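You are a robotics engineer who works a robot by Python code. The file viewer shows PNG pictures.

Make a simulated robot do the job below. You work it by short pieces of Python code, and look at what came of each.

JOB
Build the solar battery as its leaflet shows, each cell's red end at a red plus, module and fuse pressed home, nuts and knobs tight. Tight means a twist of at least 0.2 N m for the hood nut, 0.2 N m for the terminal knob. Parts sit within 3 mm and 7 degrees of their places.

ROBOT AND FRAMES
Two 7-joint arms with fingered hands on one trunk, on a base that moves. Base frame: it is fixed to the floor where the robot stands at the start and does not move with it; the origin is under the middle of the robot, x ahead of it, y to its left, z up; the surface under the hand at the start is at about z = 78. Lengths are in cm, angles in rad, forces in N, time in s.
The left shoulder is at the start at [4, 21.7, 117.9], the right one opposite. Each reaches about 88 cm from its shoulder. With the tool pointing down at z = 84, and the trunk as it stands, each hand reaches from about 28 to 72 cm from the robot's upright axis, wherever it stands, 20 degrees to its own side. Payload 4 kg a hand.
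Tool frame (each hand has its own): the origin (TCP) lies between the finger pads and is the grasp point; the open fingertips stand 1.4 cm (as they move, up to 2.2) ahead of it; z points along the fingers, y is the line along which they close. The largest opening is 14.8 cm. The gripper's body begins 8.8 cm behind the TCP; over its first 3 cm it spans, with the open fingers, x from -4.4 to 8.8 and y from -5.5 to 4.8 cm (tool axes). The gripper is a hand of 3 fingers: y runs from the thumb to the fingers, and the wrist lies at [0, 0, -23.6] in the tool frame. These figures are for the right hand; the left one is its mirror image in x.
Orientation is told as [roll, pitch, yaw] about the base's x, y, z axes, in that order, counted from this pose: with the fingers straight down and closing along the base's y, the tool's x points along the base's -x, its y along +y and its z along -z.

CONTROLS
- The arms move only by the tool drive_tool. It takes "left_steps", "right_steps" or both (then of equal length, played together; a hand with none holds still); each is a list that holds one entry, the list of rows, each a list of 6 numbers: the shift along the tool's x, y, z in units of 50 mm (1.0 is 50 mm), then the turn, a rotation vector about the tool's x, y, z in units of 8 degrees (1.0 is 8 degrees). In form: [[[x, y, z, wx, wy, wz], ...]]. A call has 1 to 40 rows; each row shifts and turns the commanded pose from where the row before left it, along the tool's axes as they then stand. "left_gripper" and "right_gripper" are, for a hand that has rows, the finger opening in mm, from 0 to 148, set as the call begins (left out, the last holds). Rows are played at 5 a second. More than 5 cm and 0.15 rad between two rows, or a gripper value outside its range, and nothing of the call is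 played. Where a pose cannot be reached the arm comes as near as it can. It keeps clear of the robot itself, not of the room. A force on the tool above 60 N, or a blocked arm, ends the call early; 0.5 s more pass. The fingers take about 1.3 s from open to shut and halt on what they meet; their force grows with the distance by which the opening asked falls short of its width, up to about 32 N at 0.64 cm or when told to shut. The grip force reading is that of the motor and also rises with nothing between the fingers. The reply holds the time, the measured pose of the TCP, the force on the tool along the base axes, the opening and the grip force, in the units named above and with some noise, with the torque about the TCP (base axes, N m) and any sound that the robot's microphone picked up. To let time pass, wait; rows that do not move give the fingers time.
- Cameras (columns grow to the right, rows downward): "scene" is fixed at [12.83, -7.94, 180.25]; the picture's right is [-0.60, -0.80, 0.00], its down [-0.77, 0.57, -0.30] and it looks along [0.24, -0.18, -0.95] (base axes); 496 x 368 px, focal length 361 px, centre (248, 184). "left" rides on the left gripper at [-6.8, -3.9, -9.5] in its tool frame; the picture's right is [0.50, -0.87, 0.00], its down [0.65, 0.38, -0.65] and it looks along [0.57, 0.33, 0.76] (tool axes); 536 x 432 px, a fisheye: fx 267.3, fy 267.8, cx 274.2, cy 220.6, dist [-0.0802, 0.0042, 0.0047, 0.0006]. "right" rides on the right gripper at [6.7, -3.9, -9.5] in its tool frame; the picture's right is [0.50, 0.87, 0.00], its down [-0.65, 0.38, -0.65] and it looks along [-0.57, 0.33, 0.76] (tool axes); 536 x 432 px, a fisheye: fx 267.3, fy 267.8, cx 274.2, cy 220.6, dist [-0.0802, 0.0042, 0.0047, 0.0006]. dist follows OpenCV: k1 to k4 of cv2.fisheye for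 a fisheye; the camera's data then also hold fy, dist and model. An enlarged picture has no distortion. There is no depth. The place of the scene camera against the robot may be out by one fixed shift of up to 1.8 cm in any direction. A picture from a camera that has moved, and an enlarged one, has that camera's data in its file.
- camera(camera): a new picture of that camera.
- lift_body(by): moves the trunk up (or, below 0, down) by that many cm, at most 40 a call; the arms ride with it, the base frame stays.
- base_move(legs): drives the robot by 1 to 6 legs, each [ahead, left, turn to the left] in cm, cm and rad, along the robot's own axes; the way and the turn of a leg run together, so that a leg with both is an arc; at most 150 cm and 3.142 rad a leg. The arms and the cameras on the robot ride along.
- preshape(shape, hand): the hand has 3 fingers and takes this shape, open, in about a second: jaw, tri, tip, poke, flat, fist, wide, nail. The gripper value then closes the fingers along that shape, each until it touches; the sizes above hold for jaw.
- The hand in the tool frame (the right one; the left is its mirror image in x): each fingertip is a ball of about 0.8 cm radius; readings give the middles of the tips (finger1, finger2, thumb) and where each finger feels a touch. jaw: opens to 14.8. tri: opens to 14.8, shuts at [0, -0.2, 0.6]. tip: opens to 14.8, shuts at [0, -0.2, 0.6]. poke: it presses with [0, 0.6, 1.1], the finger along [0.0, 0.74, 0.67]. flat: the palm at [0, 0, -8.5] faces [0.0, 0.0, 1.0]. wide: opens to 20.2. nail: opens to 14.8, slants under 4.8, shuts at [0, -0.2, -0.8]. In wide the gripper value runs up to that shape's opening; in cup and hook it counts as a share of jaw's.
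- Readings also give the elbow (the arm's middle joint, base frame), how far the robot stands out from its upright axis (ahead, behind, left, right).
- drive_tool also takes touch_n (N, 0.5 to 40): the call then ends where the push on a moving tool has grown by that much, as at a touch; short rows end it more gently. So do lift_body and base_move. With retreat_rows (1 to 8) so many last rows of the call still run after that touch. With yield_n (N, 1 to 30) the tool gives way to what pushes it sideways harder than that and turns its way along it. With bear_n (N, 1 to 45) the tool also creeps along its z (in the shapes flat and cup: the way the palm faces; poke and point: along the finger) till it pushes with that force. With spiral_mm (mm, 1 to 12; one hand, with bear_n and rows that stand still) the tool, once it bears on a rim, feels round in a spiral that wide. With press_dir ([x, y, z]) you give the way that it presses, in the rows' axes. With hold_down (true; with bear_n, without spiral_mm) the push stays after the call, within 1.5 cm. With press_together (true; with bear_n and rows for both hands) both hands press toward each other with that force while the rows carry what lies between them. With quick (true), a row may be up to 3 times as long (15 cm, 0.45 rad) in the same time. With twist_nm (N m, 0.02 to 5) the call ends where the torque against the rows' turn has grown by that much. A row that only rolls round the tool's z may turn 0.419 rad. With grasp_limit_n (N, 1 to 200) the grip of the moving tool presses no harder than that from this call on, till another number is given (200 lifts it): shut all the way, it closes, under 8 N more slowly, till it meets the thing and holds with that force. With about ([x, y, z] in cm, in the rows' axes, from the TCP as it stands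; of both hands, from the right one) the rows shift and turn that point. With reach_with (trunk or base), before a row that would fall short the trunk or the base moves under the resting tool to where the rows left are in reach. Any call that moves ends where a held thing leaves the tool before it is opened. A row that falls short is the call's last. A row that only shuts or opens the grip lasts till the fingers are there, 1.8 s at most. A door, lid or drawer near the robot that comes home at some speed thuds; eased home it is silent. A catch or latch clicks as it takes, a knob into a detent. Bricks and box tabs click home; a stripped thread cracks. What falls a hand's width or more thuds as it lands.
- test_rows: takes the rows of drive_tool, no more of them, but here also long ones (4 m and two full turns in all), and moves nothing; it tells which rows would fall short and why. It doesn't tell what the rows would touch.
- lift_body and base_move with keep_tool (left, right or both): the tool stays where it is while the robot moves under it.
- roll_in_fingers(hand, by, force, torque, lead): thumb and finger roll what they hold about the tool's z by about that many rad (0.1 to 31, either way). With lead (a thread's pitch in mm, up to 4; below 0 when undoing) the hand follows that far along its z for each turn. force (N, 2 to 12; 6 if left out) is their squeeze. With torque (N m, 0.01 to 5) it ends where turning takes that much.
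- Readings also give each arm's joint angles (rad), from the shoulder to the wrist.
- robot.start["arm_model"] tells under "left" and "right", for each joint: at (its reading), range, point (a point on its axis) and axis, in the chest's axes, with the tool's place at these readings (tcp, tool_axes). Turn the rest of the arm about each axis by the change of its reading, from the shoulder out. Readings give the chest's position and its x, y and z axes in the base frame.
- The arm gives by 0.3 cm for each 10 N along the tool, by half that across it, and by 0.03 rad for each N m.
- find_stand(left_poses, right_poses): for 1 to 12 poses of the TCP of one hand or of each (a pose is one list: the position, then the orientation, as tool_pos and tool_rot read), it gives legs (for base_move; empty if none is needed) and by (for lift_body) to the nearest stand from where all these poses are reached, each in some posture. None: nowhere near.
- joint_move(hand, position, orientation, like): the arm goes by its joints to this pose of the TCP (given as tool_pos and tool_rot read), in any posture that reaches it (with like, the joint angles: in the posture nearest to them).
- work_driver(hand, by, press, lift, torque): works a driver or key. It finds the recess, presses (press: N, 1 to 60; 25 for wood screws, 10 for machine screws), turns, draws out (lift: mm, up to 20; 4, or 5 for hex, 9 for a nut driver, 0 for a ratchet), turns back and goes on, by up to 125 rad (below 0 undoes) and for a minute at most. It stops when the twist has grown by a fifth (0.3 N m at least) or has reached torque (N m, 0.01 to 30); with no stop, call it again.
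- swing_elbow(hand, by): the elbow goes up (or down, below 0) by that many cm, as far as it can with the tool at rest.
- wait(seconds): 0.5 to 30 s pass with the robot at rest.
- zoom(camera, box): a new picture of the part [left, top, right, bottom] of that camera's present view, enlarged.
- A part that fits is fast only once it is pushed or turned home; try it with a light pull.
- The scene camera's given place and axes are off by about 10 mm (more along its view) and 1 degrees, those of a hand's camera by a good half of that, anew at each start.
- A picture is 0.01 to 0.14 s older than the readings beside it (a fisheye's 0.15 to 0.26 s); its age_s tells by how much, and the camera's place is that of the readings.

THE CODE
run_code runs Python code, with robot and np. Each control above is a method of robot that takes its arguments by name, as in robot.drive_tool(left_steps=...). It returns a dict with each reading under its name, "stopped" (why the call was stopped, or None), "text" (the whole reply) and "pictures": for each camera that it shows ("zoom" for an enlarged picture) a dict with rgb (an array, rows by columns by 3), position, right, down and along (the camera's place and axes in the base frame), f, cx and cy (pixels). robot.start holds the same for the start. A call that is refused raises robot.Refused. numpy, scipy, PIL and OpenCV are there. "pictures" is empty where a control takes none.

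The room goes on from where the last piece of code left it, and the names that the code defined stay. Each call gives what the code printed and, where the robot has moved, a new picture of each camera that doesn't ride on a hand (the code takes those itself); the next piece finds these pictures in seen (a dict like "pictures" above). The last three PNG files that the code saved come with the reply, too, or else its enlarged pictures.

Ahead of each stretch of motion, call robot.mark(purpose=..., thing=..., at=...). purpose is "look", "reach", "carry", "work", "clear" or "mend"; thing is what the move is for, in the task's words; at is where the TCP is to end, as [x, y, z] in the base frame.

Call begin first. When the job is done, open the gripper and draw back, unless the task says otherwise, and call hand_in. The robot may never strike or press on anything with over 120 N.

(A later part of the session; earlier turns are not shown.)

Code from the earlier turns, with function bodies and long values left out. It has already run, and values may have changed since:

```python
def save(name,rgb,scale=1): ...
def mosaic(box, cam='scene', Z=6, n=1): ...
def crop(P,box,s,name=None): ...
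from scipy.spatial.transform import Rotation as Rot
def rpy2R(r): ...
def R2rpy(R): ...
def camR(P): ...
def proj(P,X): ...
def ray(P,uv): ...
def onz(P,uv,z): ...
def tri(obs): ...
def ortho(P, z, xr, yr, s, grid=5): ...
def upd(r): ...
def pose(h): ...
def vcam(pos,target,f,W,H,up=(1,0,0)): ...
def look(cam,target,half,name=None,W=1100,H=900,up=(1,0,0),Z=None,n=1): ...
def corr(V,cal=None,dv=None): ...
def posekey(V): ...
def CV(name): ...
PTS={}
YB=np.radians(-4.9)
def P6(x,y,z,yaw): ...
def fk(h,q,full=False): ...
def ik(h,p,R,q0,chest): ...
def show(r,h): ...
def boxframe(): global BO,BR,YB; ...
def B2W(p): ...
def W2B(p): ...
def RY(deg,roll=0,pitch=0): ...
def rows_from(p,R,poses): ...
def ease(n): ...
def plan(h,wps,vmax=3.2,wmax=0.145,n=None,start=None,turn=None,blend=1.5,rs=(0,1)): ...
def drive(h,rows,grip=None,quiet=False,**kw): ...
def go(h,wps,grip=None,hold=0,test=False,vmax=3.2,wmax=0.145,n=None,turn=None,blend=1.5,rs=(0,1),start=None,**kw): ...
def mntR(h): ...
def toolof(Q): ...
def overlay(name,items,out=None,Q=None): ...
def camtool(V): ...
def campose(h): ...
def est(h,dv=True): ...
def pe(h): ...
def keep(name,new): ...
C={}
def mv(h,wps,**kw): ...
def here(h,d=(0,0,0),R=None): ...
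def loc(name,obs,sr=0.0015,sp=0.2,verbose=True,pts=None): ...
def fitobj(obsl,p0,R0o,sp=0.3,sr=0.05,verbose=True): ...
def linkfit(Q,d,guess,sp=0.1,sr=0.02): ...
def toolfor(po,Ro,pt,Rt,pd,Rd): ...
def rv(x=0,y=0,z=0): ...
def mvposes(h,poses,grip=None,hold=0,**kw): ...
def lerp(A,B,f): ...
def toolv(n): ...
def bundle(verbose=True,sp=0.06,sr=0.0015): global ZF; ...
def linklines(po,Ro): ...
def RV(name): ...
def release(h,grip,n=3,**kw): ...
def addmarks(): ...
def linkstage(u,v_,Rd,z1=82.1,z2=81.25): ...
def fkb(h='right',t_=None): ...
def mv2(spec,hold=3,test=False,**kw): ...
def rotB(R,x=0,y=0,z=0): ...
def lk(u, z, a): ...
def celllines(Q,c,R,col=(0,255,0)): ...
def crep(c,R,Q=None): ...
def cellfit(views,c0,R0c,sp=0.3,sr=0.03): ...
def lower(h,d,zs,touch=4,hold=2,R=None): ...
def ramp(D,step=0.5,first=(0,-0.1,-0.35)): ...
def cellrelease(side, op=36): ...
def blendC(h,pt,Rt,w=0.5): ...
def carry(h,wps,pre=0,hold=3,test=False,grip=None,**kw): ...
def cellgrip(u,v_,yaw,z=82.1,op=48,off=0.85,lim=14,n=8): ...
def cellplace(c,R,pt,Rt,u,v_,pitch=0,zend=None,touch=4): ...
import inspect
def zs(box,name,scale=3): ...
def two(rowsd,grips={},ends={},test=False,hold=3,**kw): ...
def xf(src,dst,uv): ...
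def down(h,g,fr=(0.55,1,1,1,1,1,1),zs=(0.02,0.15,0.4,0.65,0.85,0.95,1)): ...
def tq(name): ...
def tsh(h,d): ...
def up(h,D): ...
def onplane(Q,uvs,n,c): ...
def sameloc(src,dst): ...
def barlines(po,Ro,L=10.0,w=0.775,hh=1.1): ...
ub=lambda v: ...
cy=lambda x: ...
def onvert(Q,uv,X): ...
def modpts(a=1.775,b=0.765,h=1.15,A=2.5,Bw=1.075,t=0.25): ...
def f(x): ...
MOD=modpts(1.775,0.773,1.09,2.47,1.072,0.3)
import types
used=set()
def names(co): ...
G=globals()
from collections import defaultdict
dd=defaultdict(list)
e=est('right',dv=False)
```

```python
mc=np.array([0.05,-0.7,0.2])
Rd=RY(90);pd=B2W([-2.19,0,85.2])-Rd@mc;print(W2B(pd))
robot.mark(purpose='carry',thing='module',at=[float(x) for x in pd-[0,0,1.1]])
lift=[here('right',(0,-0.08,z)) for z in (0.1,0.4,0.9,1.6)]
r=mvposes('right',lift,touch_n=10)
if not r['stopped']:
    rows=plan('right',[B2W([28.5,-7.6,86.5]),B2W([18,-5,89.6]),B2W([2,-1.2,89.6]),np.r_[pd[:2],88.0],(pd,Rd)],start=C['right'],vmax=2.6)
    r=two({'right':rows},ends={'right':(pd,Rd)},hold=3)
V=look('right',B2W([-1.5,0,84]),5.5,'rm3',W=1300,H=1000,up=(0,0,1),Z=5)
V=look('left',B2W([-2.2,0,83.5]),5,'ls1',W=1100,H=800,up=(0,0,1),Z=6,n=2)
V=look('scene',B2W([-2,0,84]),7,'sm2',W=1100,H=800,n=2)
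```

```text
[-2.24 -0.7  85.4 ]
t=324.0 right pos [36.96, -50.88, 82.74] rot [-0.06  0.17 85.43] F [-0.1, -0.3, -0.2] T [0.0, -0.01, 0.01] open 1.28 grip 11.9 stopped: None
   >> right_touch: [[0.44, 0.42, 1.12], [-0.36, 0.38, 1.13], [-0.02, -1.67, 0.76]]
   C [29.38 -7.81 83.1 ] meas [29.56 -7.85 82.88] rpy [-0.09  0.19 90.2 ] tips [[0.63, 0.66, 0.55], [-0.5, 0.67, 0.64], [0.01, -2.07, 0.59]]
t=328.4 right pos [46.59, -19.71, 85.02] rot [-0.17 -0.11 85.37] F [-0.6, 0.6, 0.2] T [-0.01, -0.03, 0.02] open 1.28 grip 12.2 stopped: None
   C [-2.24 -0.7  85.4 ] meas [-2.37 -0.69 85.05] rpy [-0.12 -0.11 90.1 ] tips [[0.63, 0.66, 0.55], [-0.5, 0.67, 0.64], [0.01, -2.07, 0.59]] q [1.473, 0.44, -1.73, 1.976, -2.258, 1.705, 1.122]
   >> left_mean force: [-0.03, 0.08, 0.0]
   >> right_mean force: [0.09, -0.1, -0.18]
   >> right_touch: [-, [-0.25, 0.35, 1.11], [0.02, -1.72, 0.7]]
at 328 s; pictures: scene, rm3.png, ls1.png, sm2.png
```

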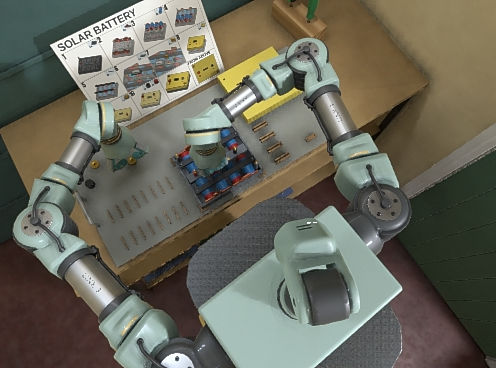

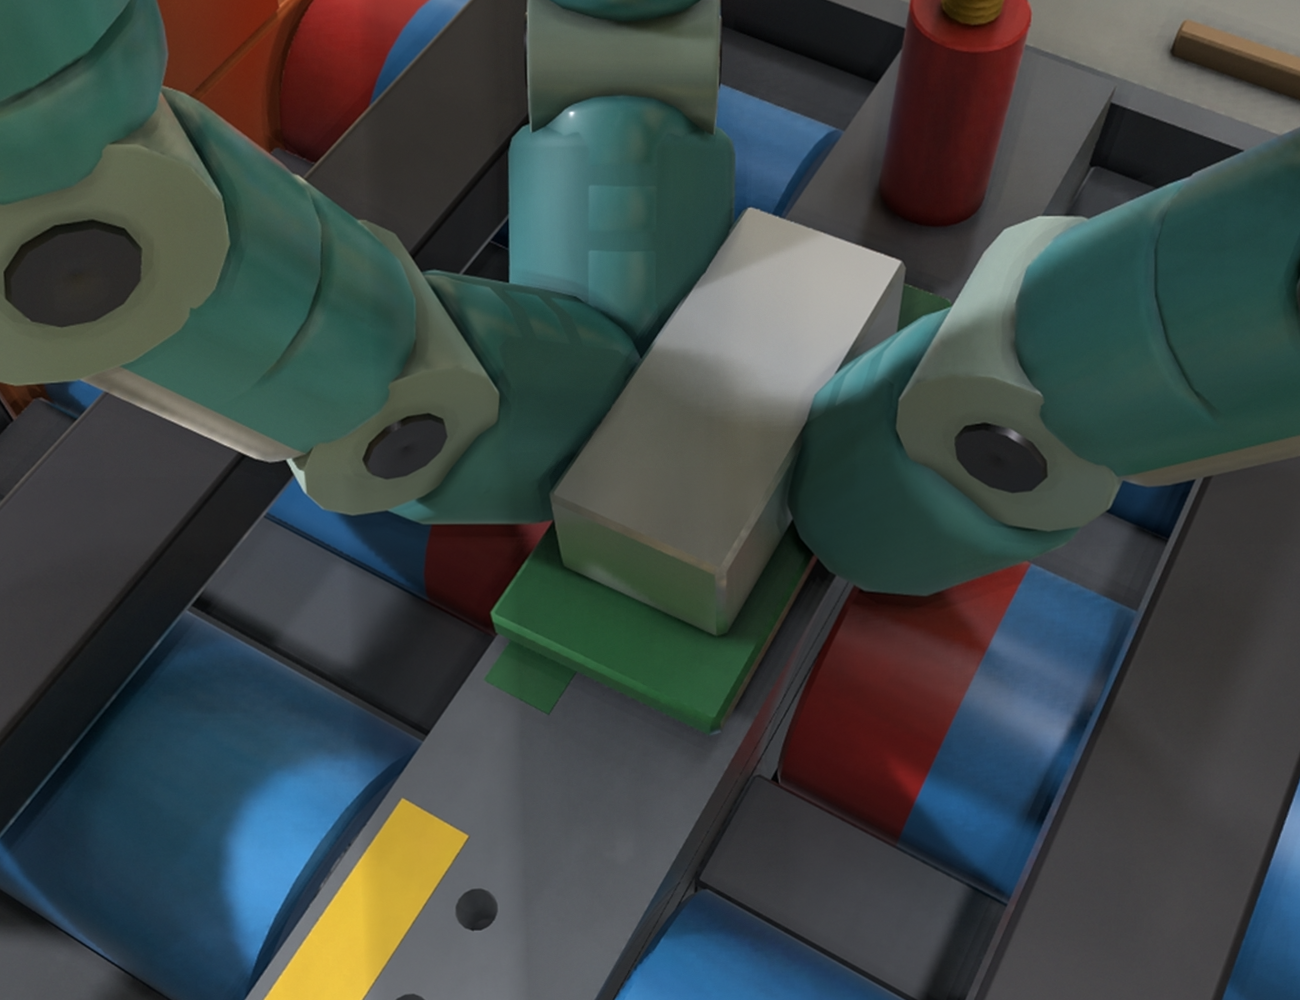

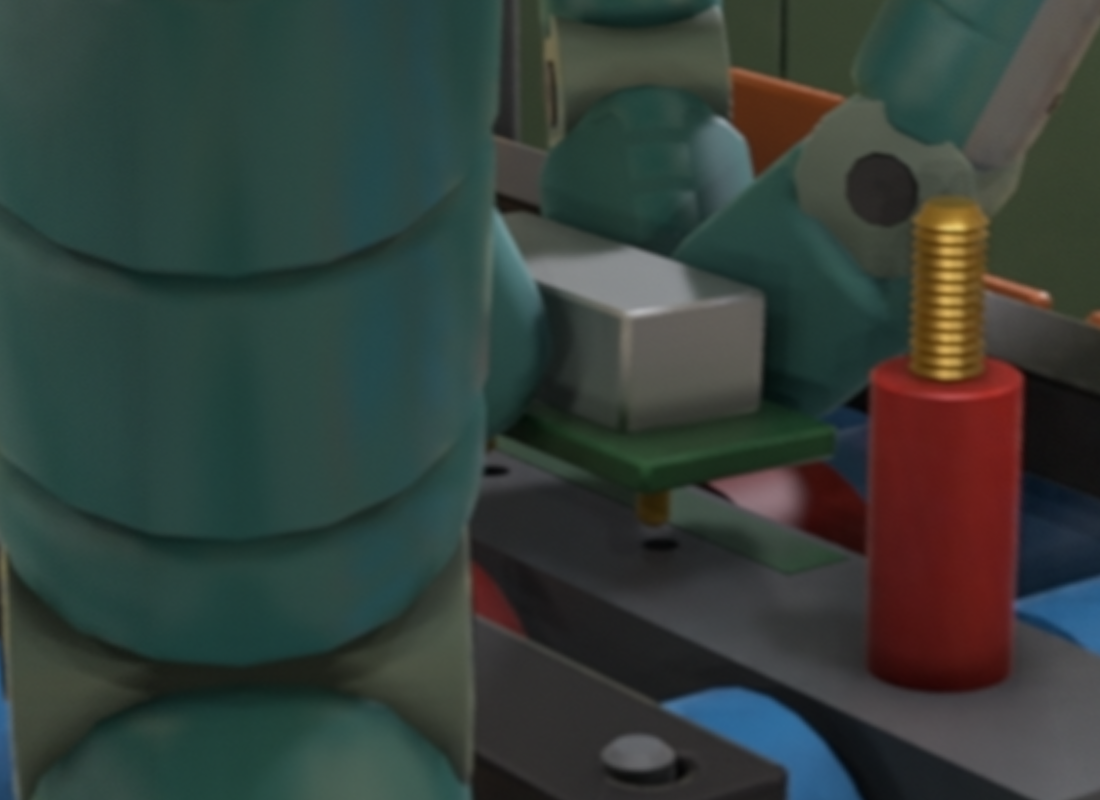

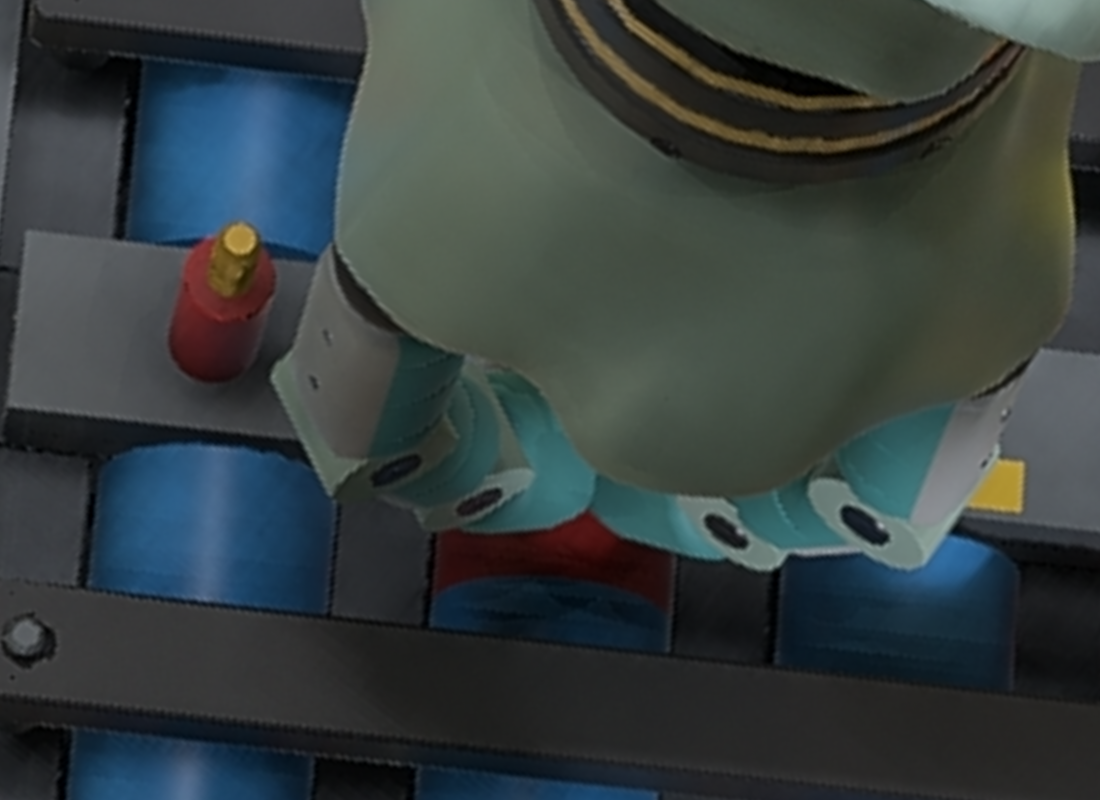

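```python
Qr=loc('rm3',{'f1':(476,909),'yFL':(468,836),'grFR':(549,714),'grNR':(486,677),'spFL':(1115,87)})
Ql=loc('ls1',{'h1':(660,544),'h2':(495,470),'red':(951,204),'pFL':(638,746)},sr=0.003)
oR={'tNL':(749,208),'tFL':(905,261),'tFR':(724,571),'tNR':(552,497),'bFR':(722,635),'bNR':(564,566),'pNR':(492,612),'pFR':(712,717),'qFR':(713,732)}
oL={'tFL':(627,312),'tNL':(765,292),'bFL':(626,432),'bNL':(760,412),'pFL':(643,466),'pNL':(833,428),'qFL':(642,492)}
po,Ro=fitobj([(Qr,MOD[k],uv) for k,uv in oR.items()]+[(Ql,MOD[k],uv) for k,uv in oL.items()],B2W([-2.19,0,85]),rv(),sr=0.1)
print(W2B(po),np.degrees(Rot.from_matrix(BR.T@Ro).as_rotvec()))
for L in (0.6,0.7): print(L,[np.round(W2B(po+Ro@[s_*1.29,0,-1.39-L]),3) for s_ in(-1,1)],proj(Ql,po+Ro@[-1.29,0,-1.39-L]))
def modlines(po,Ro,M=MOD):
    it=[('line',[po+Ro@M[p+k] for k in('NL','FL','FR','NR','NL')]) for p in 'tbpq']
    return it+[('line',[po+Ro@[s_*1.29,0,-1.39],po+Ro@[s_*1.29,0,-2.04]],(255,0,255)) for s_ in(-1,1)]
overlay('ls1',modlines(po,Ro),out='o1',Q=Ql);overlay('rm3',modlines(po,Ro)+[('pt',PTS['h1']),('pt',PTS['h2'])],out='o2',Q=Qr)
```

```text
loc rm3 d [-0.198 -0.108  0.12 ] [ 0.008  0.003 -0.002] res {'f1': [0.5, -1.4], 'yFL': [3.1, -1.8], 'grFR': [-2.0, -0.1], 'grNR': [-3.2, 4.6], 'spFL': [0.7, -0.3]} 
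  tool box [-2.26 -0.83 85.18] rpy [-0.07 -0.12 90.09]
loc ls1 d [-0.251 -0.031 -0.055] [-0.084  0.038  0.011] res {'h1': [1.1, -1.2], 'h2': [-1.2, -1.5], 'red': [-1.3, 4.0], 'pFL': [2.1, -0.4]} 
  tool box [-21.    14.6   84.09] rpy [ 0.12 -0.13 90.23]
fit res [ 1.2 -3.6  3.2 -0.8 -3.2 -1.4 -3.7 -3.4  0.6  2.9 -1.7 -1.3 -2.4  1.7  3.7  4.6  3.3  5.5  0.4  0.1  2.   0.  -5.   3.7 -0.5  0.3  0.9 -4.9  4.2 -0.7  0.1
  3.4] sd [0.007 0.007 0.011 0.364 0.305 0.191]
[-2.219  0.02  84.977] [ 3.236 -0.521  0.629]
0.6 [array([-3.491,  0.119, 82.978]), array([-0.911,  0.147, 83.003])] [[651.114 508.129]]
0.7 [array([-3.49 ,  0.125, 82.878]), array([-0.911,  0.152, 82.903])] [[650.527 518.92 ]]
at 328 s; pictures: o1.png, o2.png
```

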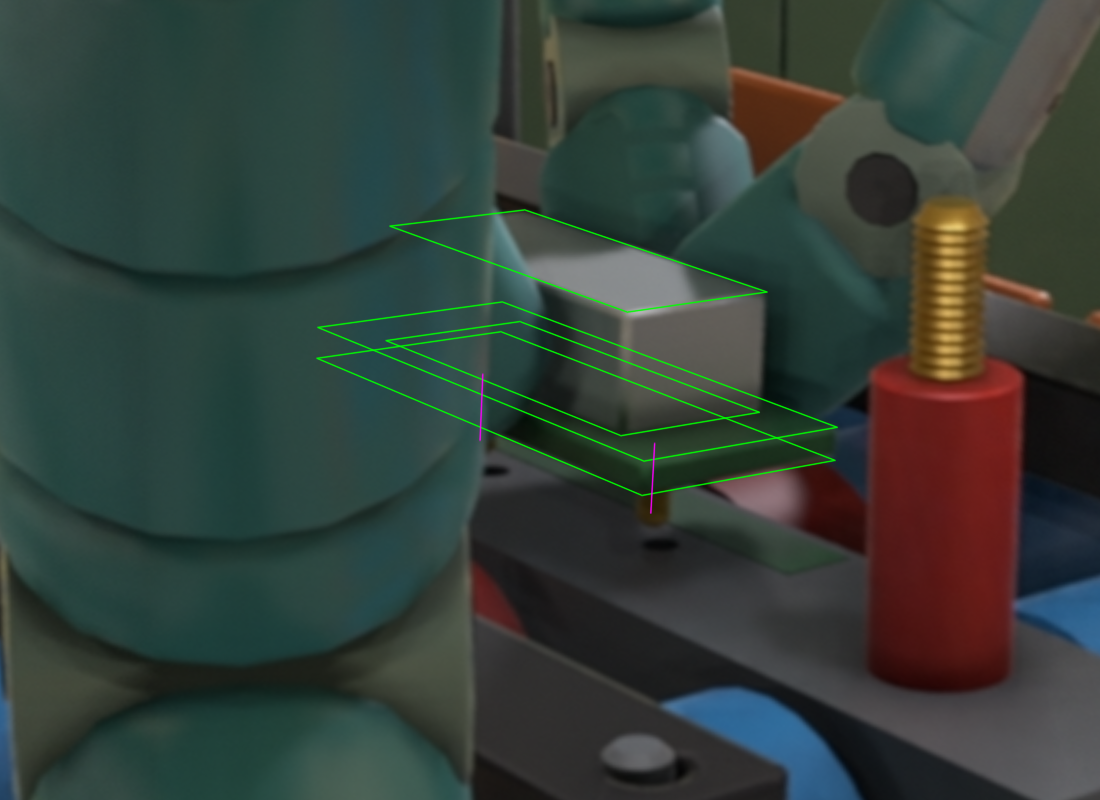

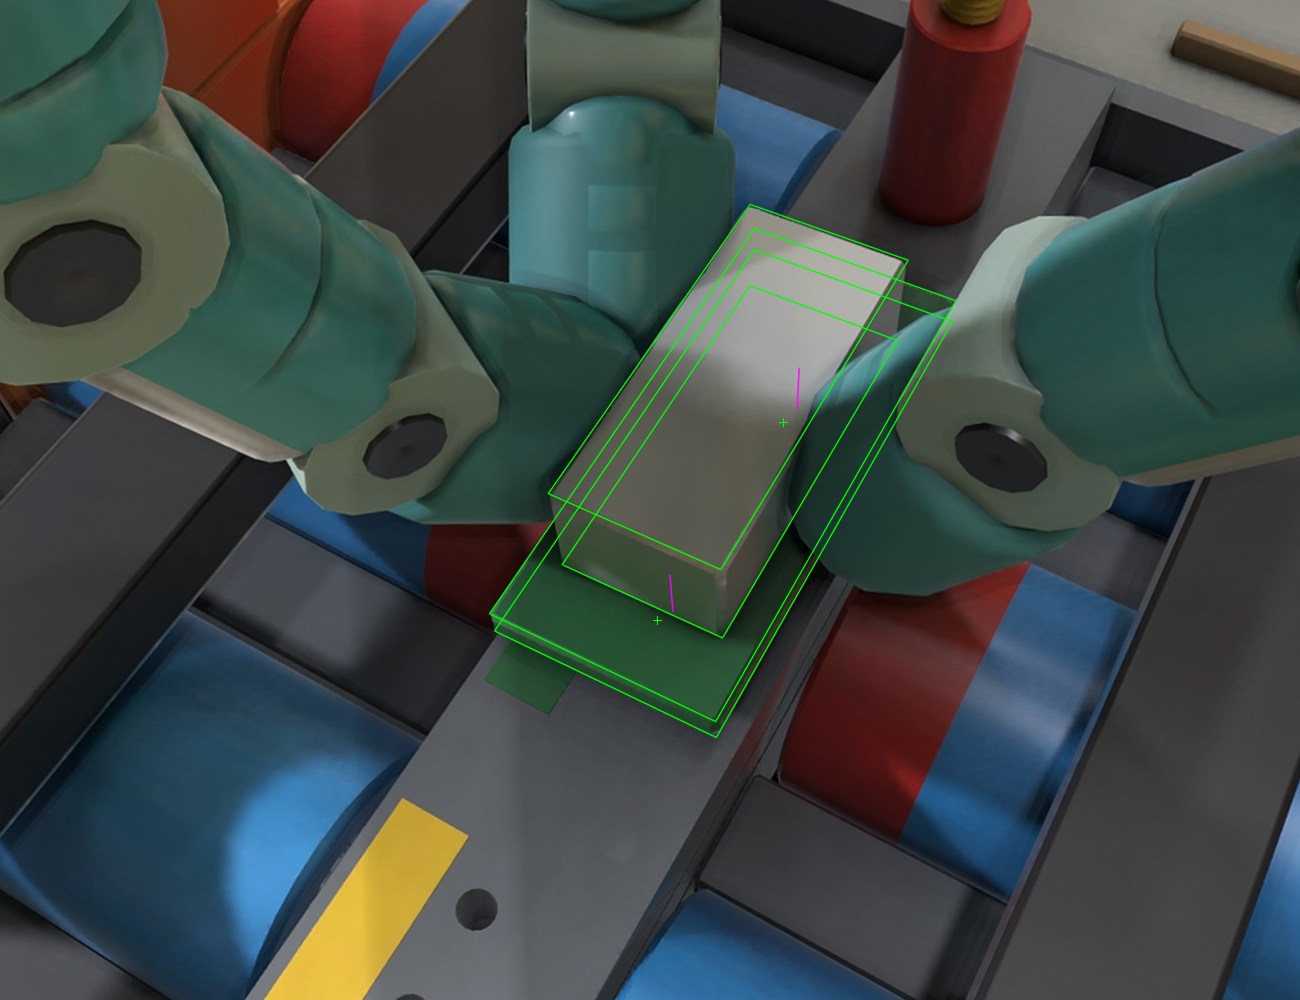

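```python
R1=rotB(C['right'][1],z=-0.5)
poses=[here('right',(0.01,-0.13,z),R1) for z in (0,-0.05,-0.15,-0.28,-0.42,-0.58,-0.72)]
r=mvposes('right',poses,hold=3,touch_n=4)
V=look('right',B2W([-1.5,0,84]),5.5,'rm3',W=1300,H=1000,up=(0,0,1),Z=5)
V=look('left',B2W([-2.2,0,83.5]),5,'ls1',W=1100,H=800,up=(0,0,1),Z=6,n=2)
```

```text
t=330.3 right pos [46.41, -19.82, 84.65] rot [ 0.   -0.06 84.8 ] F [1.0, 1.7, -1.7] T [0.03, 0.0, 0.01] open 1.28 grip 12.4 stopped: stopped in row 7 (right hand): the force on the tool changed by as much as was asked; the commanded pose now lies on the row's line, as far along as the tool got
   >> right_touch: [-, -, [0.06, -1.71, 0.84]]
   C [-2.25 -1.02 84.76] meas [-2.25 -1.02 84.76] rpy [-0.05 -0.12 89.56] tips [[0.64, 0.64, 0.57], [-0.5, 0.67, 0.64], [0.01, -2.07, 0.59]]
at 330 s; pictures: scene, rm3.png, ls1.png
```

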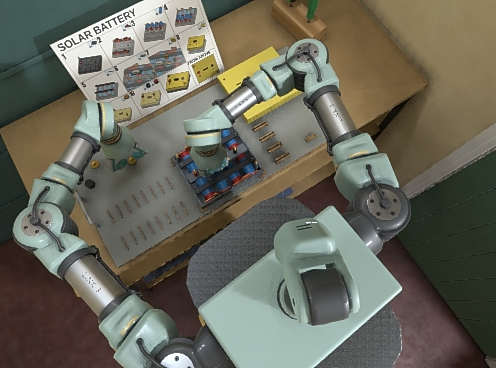

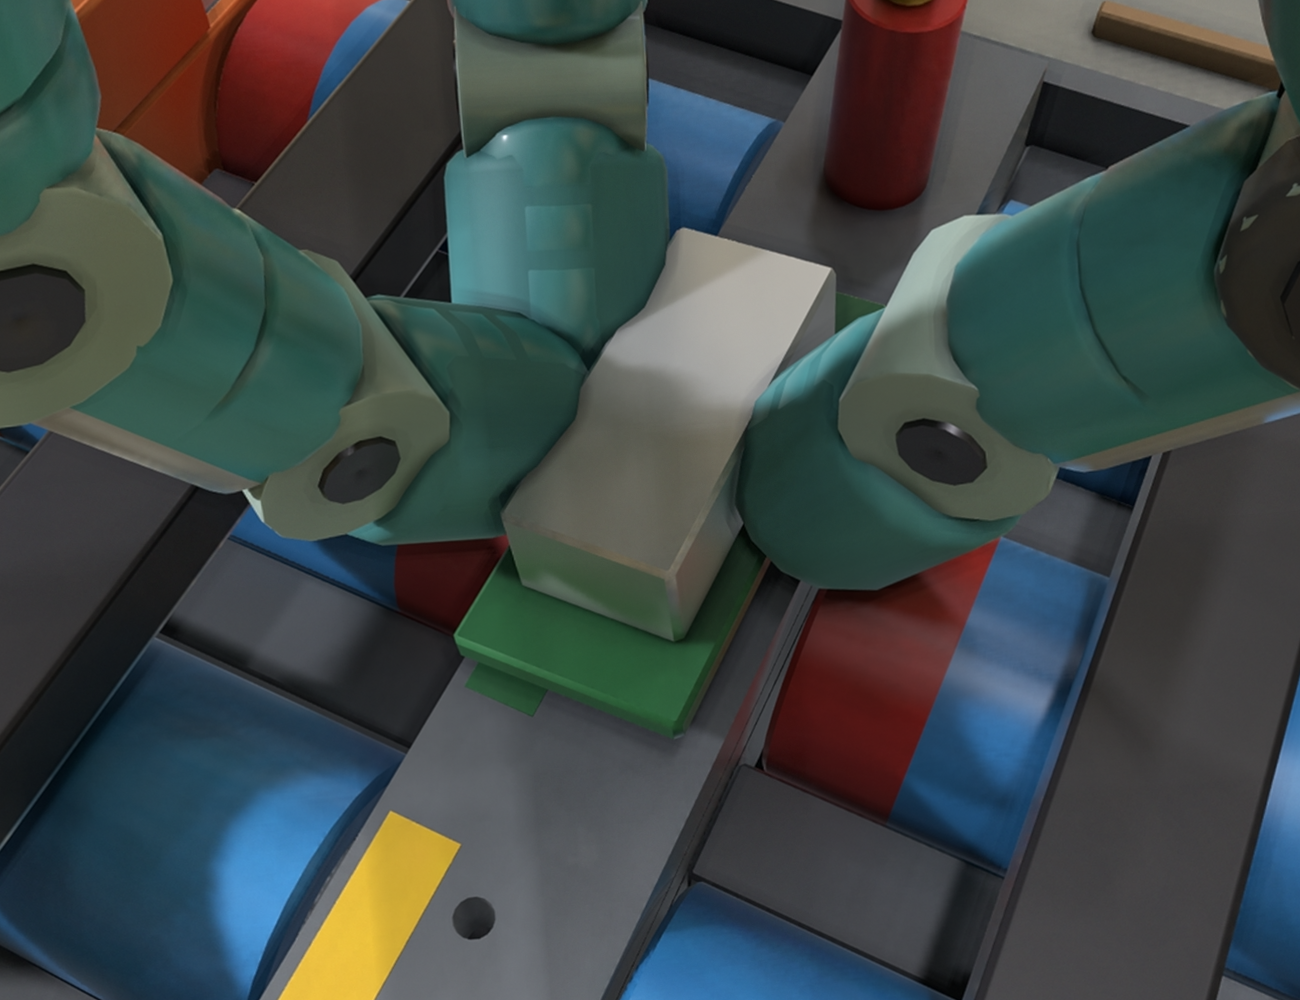

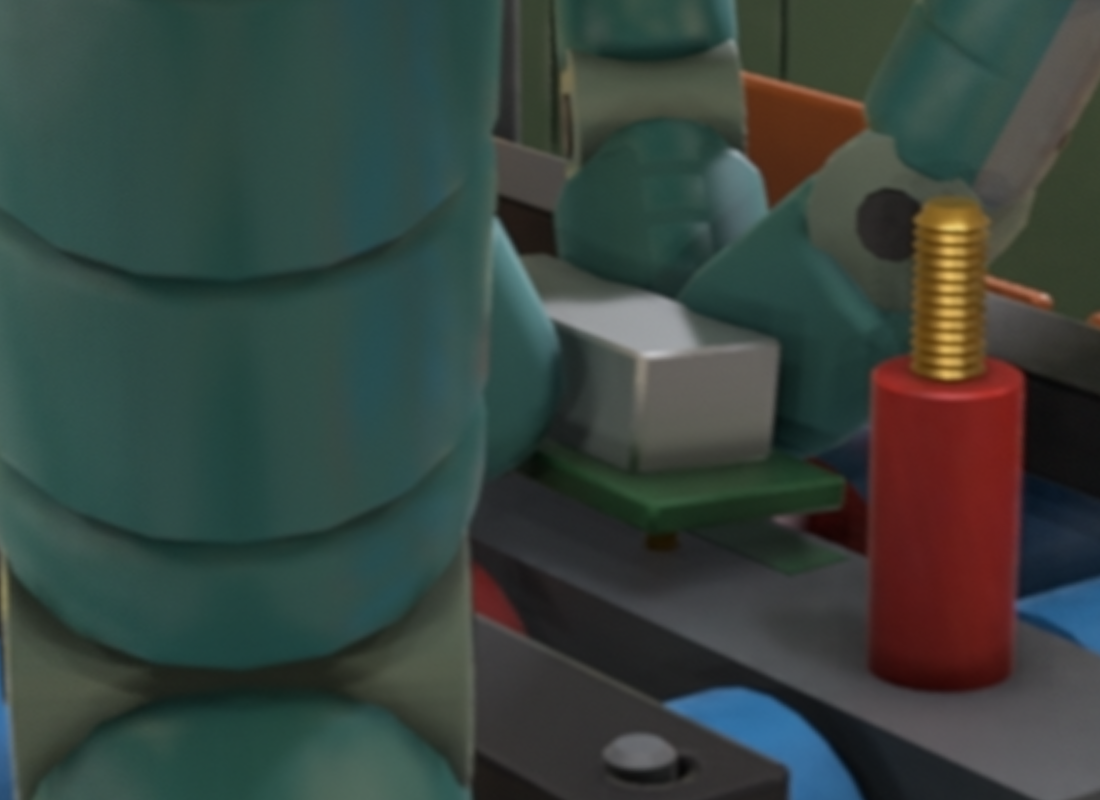

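```python
Qr=loc('rm3',{'f1':(473.5,918),'yFL':(460,845),'grFR':(532,716),'grNR':(465,685),'spFL':(1046,66)})
Ql=loc('ls1',{'h1':(661,544),'red':(952,204),'pFL':(639,746)},sr=0.003)
oR={'tNL':(682,229),'tFL':(834,270),'tFR':(672,574),'tNR':(503,516),'bFR':(679,641),'bNR':(522,583),'pNR':(455,635),'pFR':(677,722),'qFR':(678,739)}
oL={'tFL':(643,357),'tNL':(779,341),'bFL':(636,473),'bNL':(773,456),'pFL':(657,507),'pNL':(843,476),'qFL':(654,535)}
po,Ro=fitobj([(Qr,MOD[k],uv) for k,uv in oR.items()]+[(Ql,MOD[k],uv) for k,uv in oL.items()],B2W([-2.19,0,84.6]),rv(),sr=0.2)
print(W2B(po),np.degrees(Rot.from_matrix(BR.T@Ro).as_rotvec()))
print([np.round(W2B(po+Ro@[s_*1.29,0,-2.11]),3) for s_ in(-1,1)])
```

```text
loc rm3 d [ 0.02  -0.042  0.041] [ 0.012 -0.006  0.007] res {'f1': [-0.1, -1.3], 'yFL': [2.7, -2.0], 'grFR': [-1.3, 0.9], 'grNR': [-1.4, 3.8], 'spFL': [0.2, -0.6]} 
  tool box [-2.22 -1.02 84.85] rpy [-0.1  -0.2  89.58]
loc ls1 d [-0.276 -0.076 -0.04 ] [-0.021  0.021 -0.004] res {'h1': [0.1, -1.6], 'red': [-1.5, 2.9], 'pFL': [1.9, -1.1]} 
  tool box [-20.96  14.59  84.05] rpy [ 0.14 -0.18 90.19]
fit res [-0.5 -4.   2.4 -1.8  0.2  0.5 -2.3 -3.2  1.2  2.3 -1.7  0.4 -3.1  0.4  1.   2.5  2.1  1.7  1.1 -1.5  3.8 -1.5 -2.1  4.9 -1.4  2.5 -0.7 -2.9  5.5 -0.1 -0.6
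  3.1] sd [0.006 0.007 0.011 0.336 0.299 0.167]
[-2.199 -0.193 84.544] [ 4.813 -1.178  0.142]
[array([-3.446, -0.018, 82.416]), array([-0.866, -0.014, 82.469])]
at 330 s; pictures: none, as the robot has not moved
```

```python
robot.mark(purpose='work',thing='module',at=[float(x) for x in here('right',(0,0.17,-0.6))[0]])
poses=[here('right',d) for d in ((0.0,0.1,-0.03),(0.0,0.17,-0.12),(0.0,0.18,-0.27),(0.0,0.18,-0.42),(0.0,0.18,-0.57),(0.0,0.18,-0.7))]
r=mvposes('right',poses,hold=3,touch_n=12)
V=look('right',B2W([-1.5,0,84]),5.5,'rm3',W=1300,H=1000,up=(0,0,1),Z=5)
V=look('left',B2W([-2.2,0,83.5]),5,'ls1',W=1100,H=800,up=(0,0,1),Z=6,n=2)
```

```text
t=332.3 right pos [46.45, -19.69, 84.59] rot [ 0.   -0.17 84.91] F [-3.9, 1.2, 8.6] T [0.0, -0.04, -0.02] open 1.29 grip 12.1 stopped: None
   >> left_mean force: [0.13, -0.44, -0.2]
   >> right_mean force: [-3.03, 0.75, 8.27]
   >> right_touch: [-, -, [0.01, -1.68, 0.76]]
   C [-2.25 -0.84 84.06] meas [-2.27 -0.87 84.6 ] rpy [ 0.01 -0.2  89.67] tips [[0.54, 0.66, 0.62], [-0.5, 0.67, 0.64], [0.01, -2.07, 0.59]]
at 332 s; pictures: scene, rm3.png, ls1.png
```

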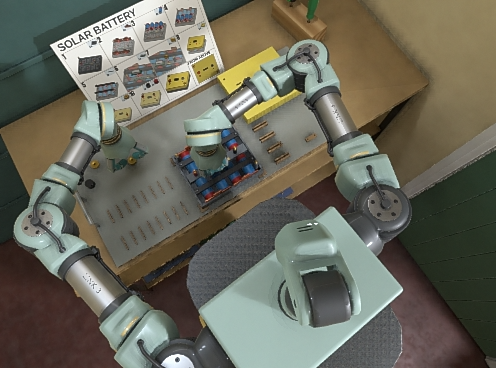

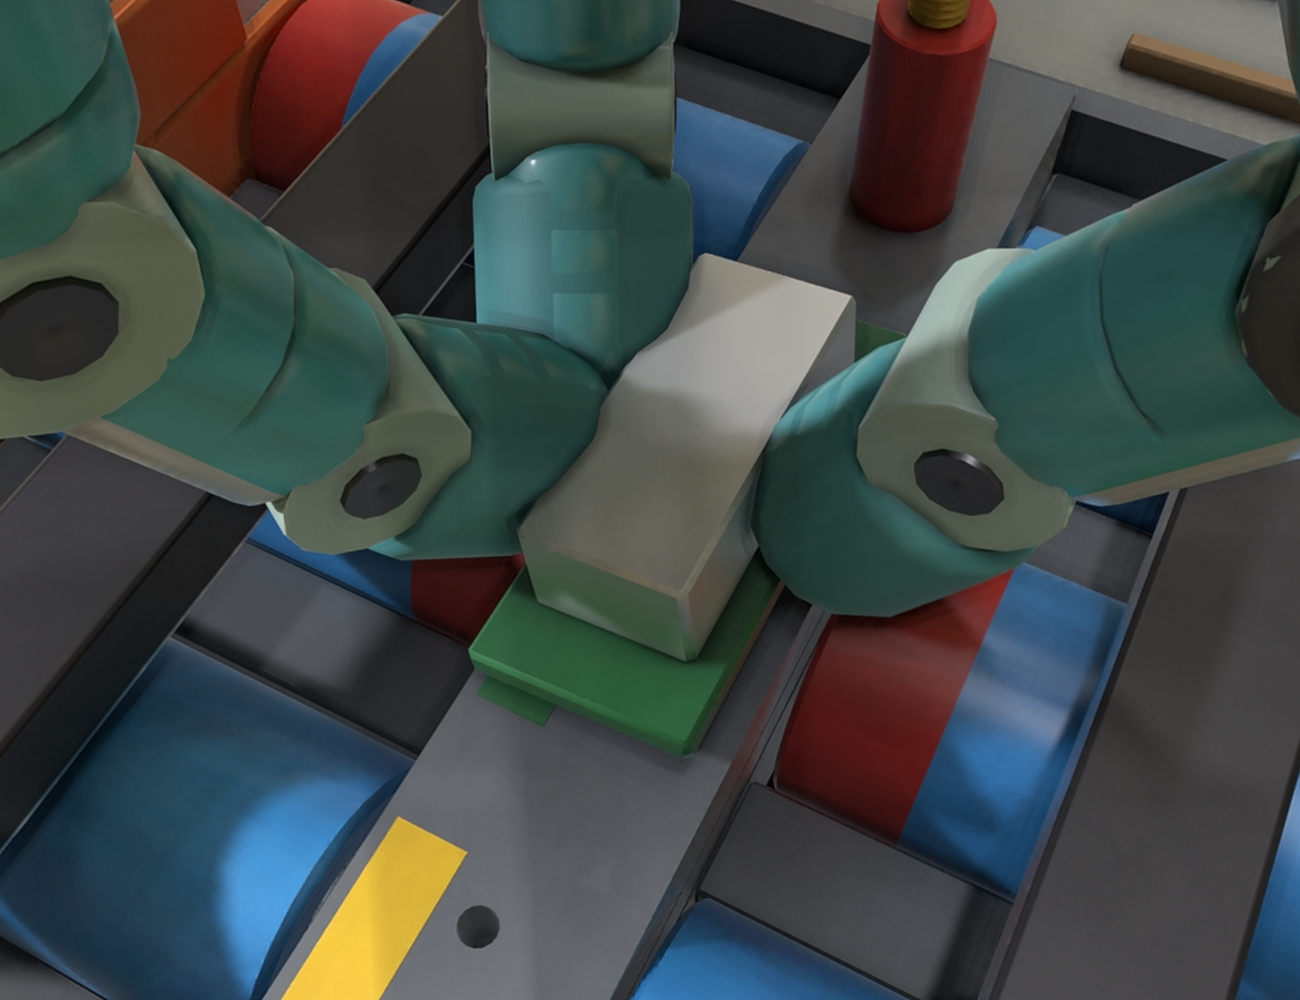

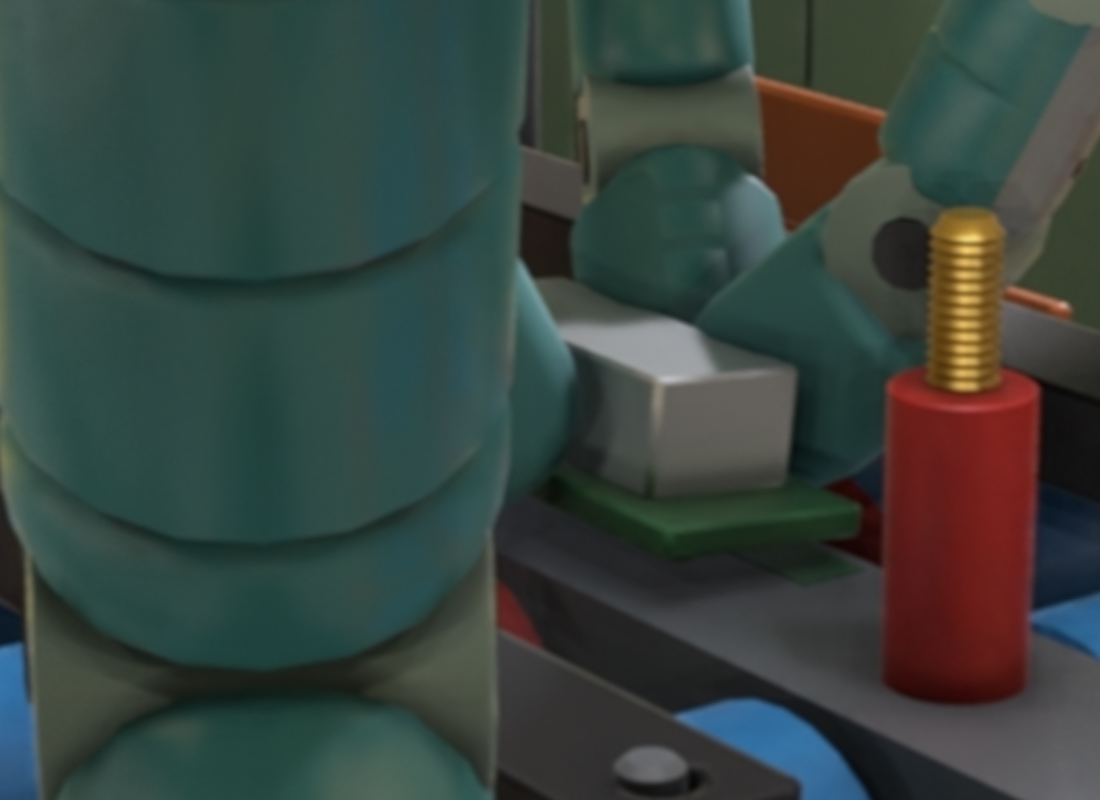

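```python
poses=[here('right',(0,-0.05,z)) for z in (0.35,0.5,0.55,0.9,1.5,2.0,2.25)]
robot.mark(purpose='work',thing='module',at=[float(x) for x in B2W([-2.19,-0.2,85.4])])
r=mvposes('right',poses,grip=28)
e=(B2W([-2.19,-0.15,86.3]),RY(90))
r=mvposes('right',[lerp(C['right'],e,f_) for f_ in (0.4,0.8,1,1)],grip=0,grasp_limit_n=25,hold=1)
V=look('right',B2W([-1.5,0,84]),5.5,'rm3',W=1300,H=1000,up=(0,0,1),Z=5)
V=look('left',B2W([-2.2,0,83.5]),5,'ls1',W=1100,H=800,up=(0,0,1),Z=6,n=2)
V=look('scene',B2W([0,0,83]),12.5,'sb8',W=1400,H=1200,n=1)
```

```text
t=334.4 right pos [46.48, -19.81, 86.41] rot [ 0.   -0.06 84.8 ] F [0.6, 0.6, -0.2] T [-0.01, 0.02, 0.03] open 2.87 grip 0.1 stopped: None
   C [-2.25 -0.89 86.31] meas [-2.25 -0.77 86.51] rpy [-0.01 -0.1  89.58] tips [[1.89, 1.06, 0.57], [-1.92, 1.13, 0.6], [-0.01, -2.18, 0.57]]
t=335.9 right pos [47.47, -19.93, 86.39] rot [ 0.29  0.29 85.43] F [0.8, -0.9, 0.4] T [0.02, 0.0, -0.01] open 0.0 grip 18.3 stopped: None
   >> left_mean force: [-0.04, -0.18, 0.15]
   >> right_mean force: [0.03, 0.39, 0.16]
   C [-2.19 -0.15 86.3 ] meas [-2.22  0.11 86.53] rpy [ 0.28  0.35 90.12] tips [[0.75, 0.41, 0.69], [-0.61, 0.36, 0.72], [0.0, -0.79, 0.74]]
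at 336 s; pictures: scene, rm3.png, ls1.png, sb8.png
```

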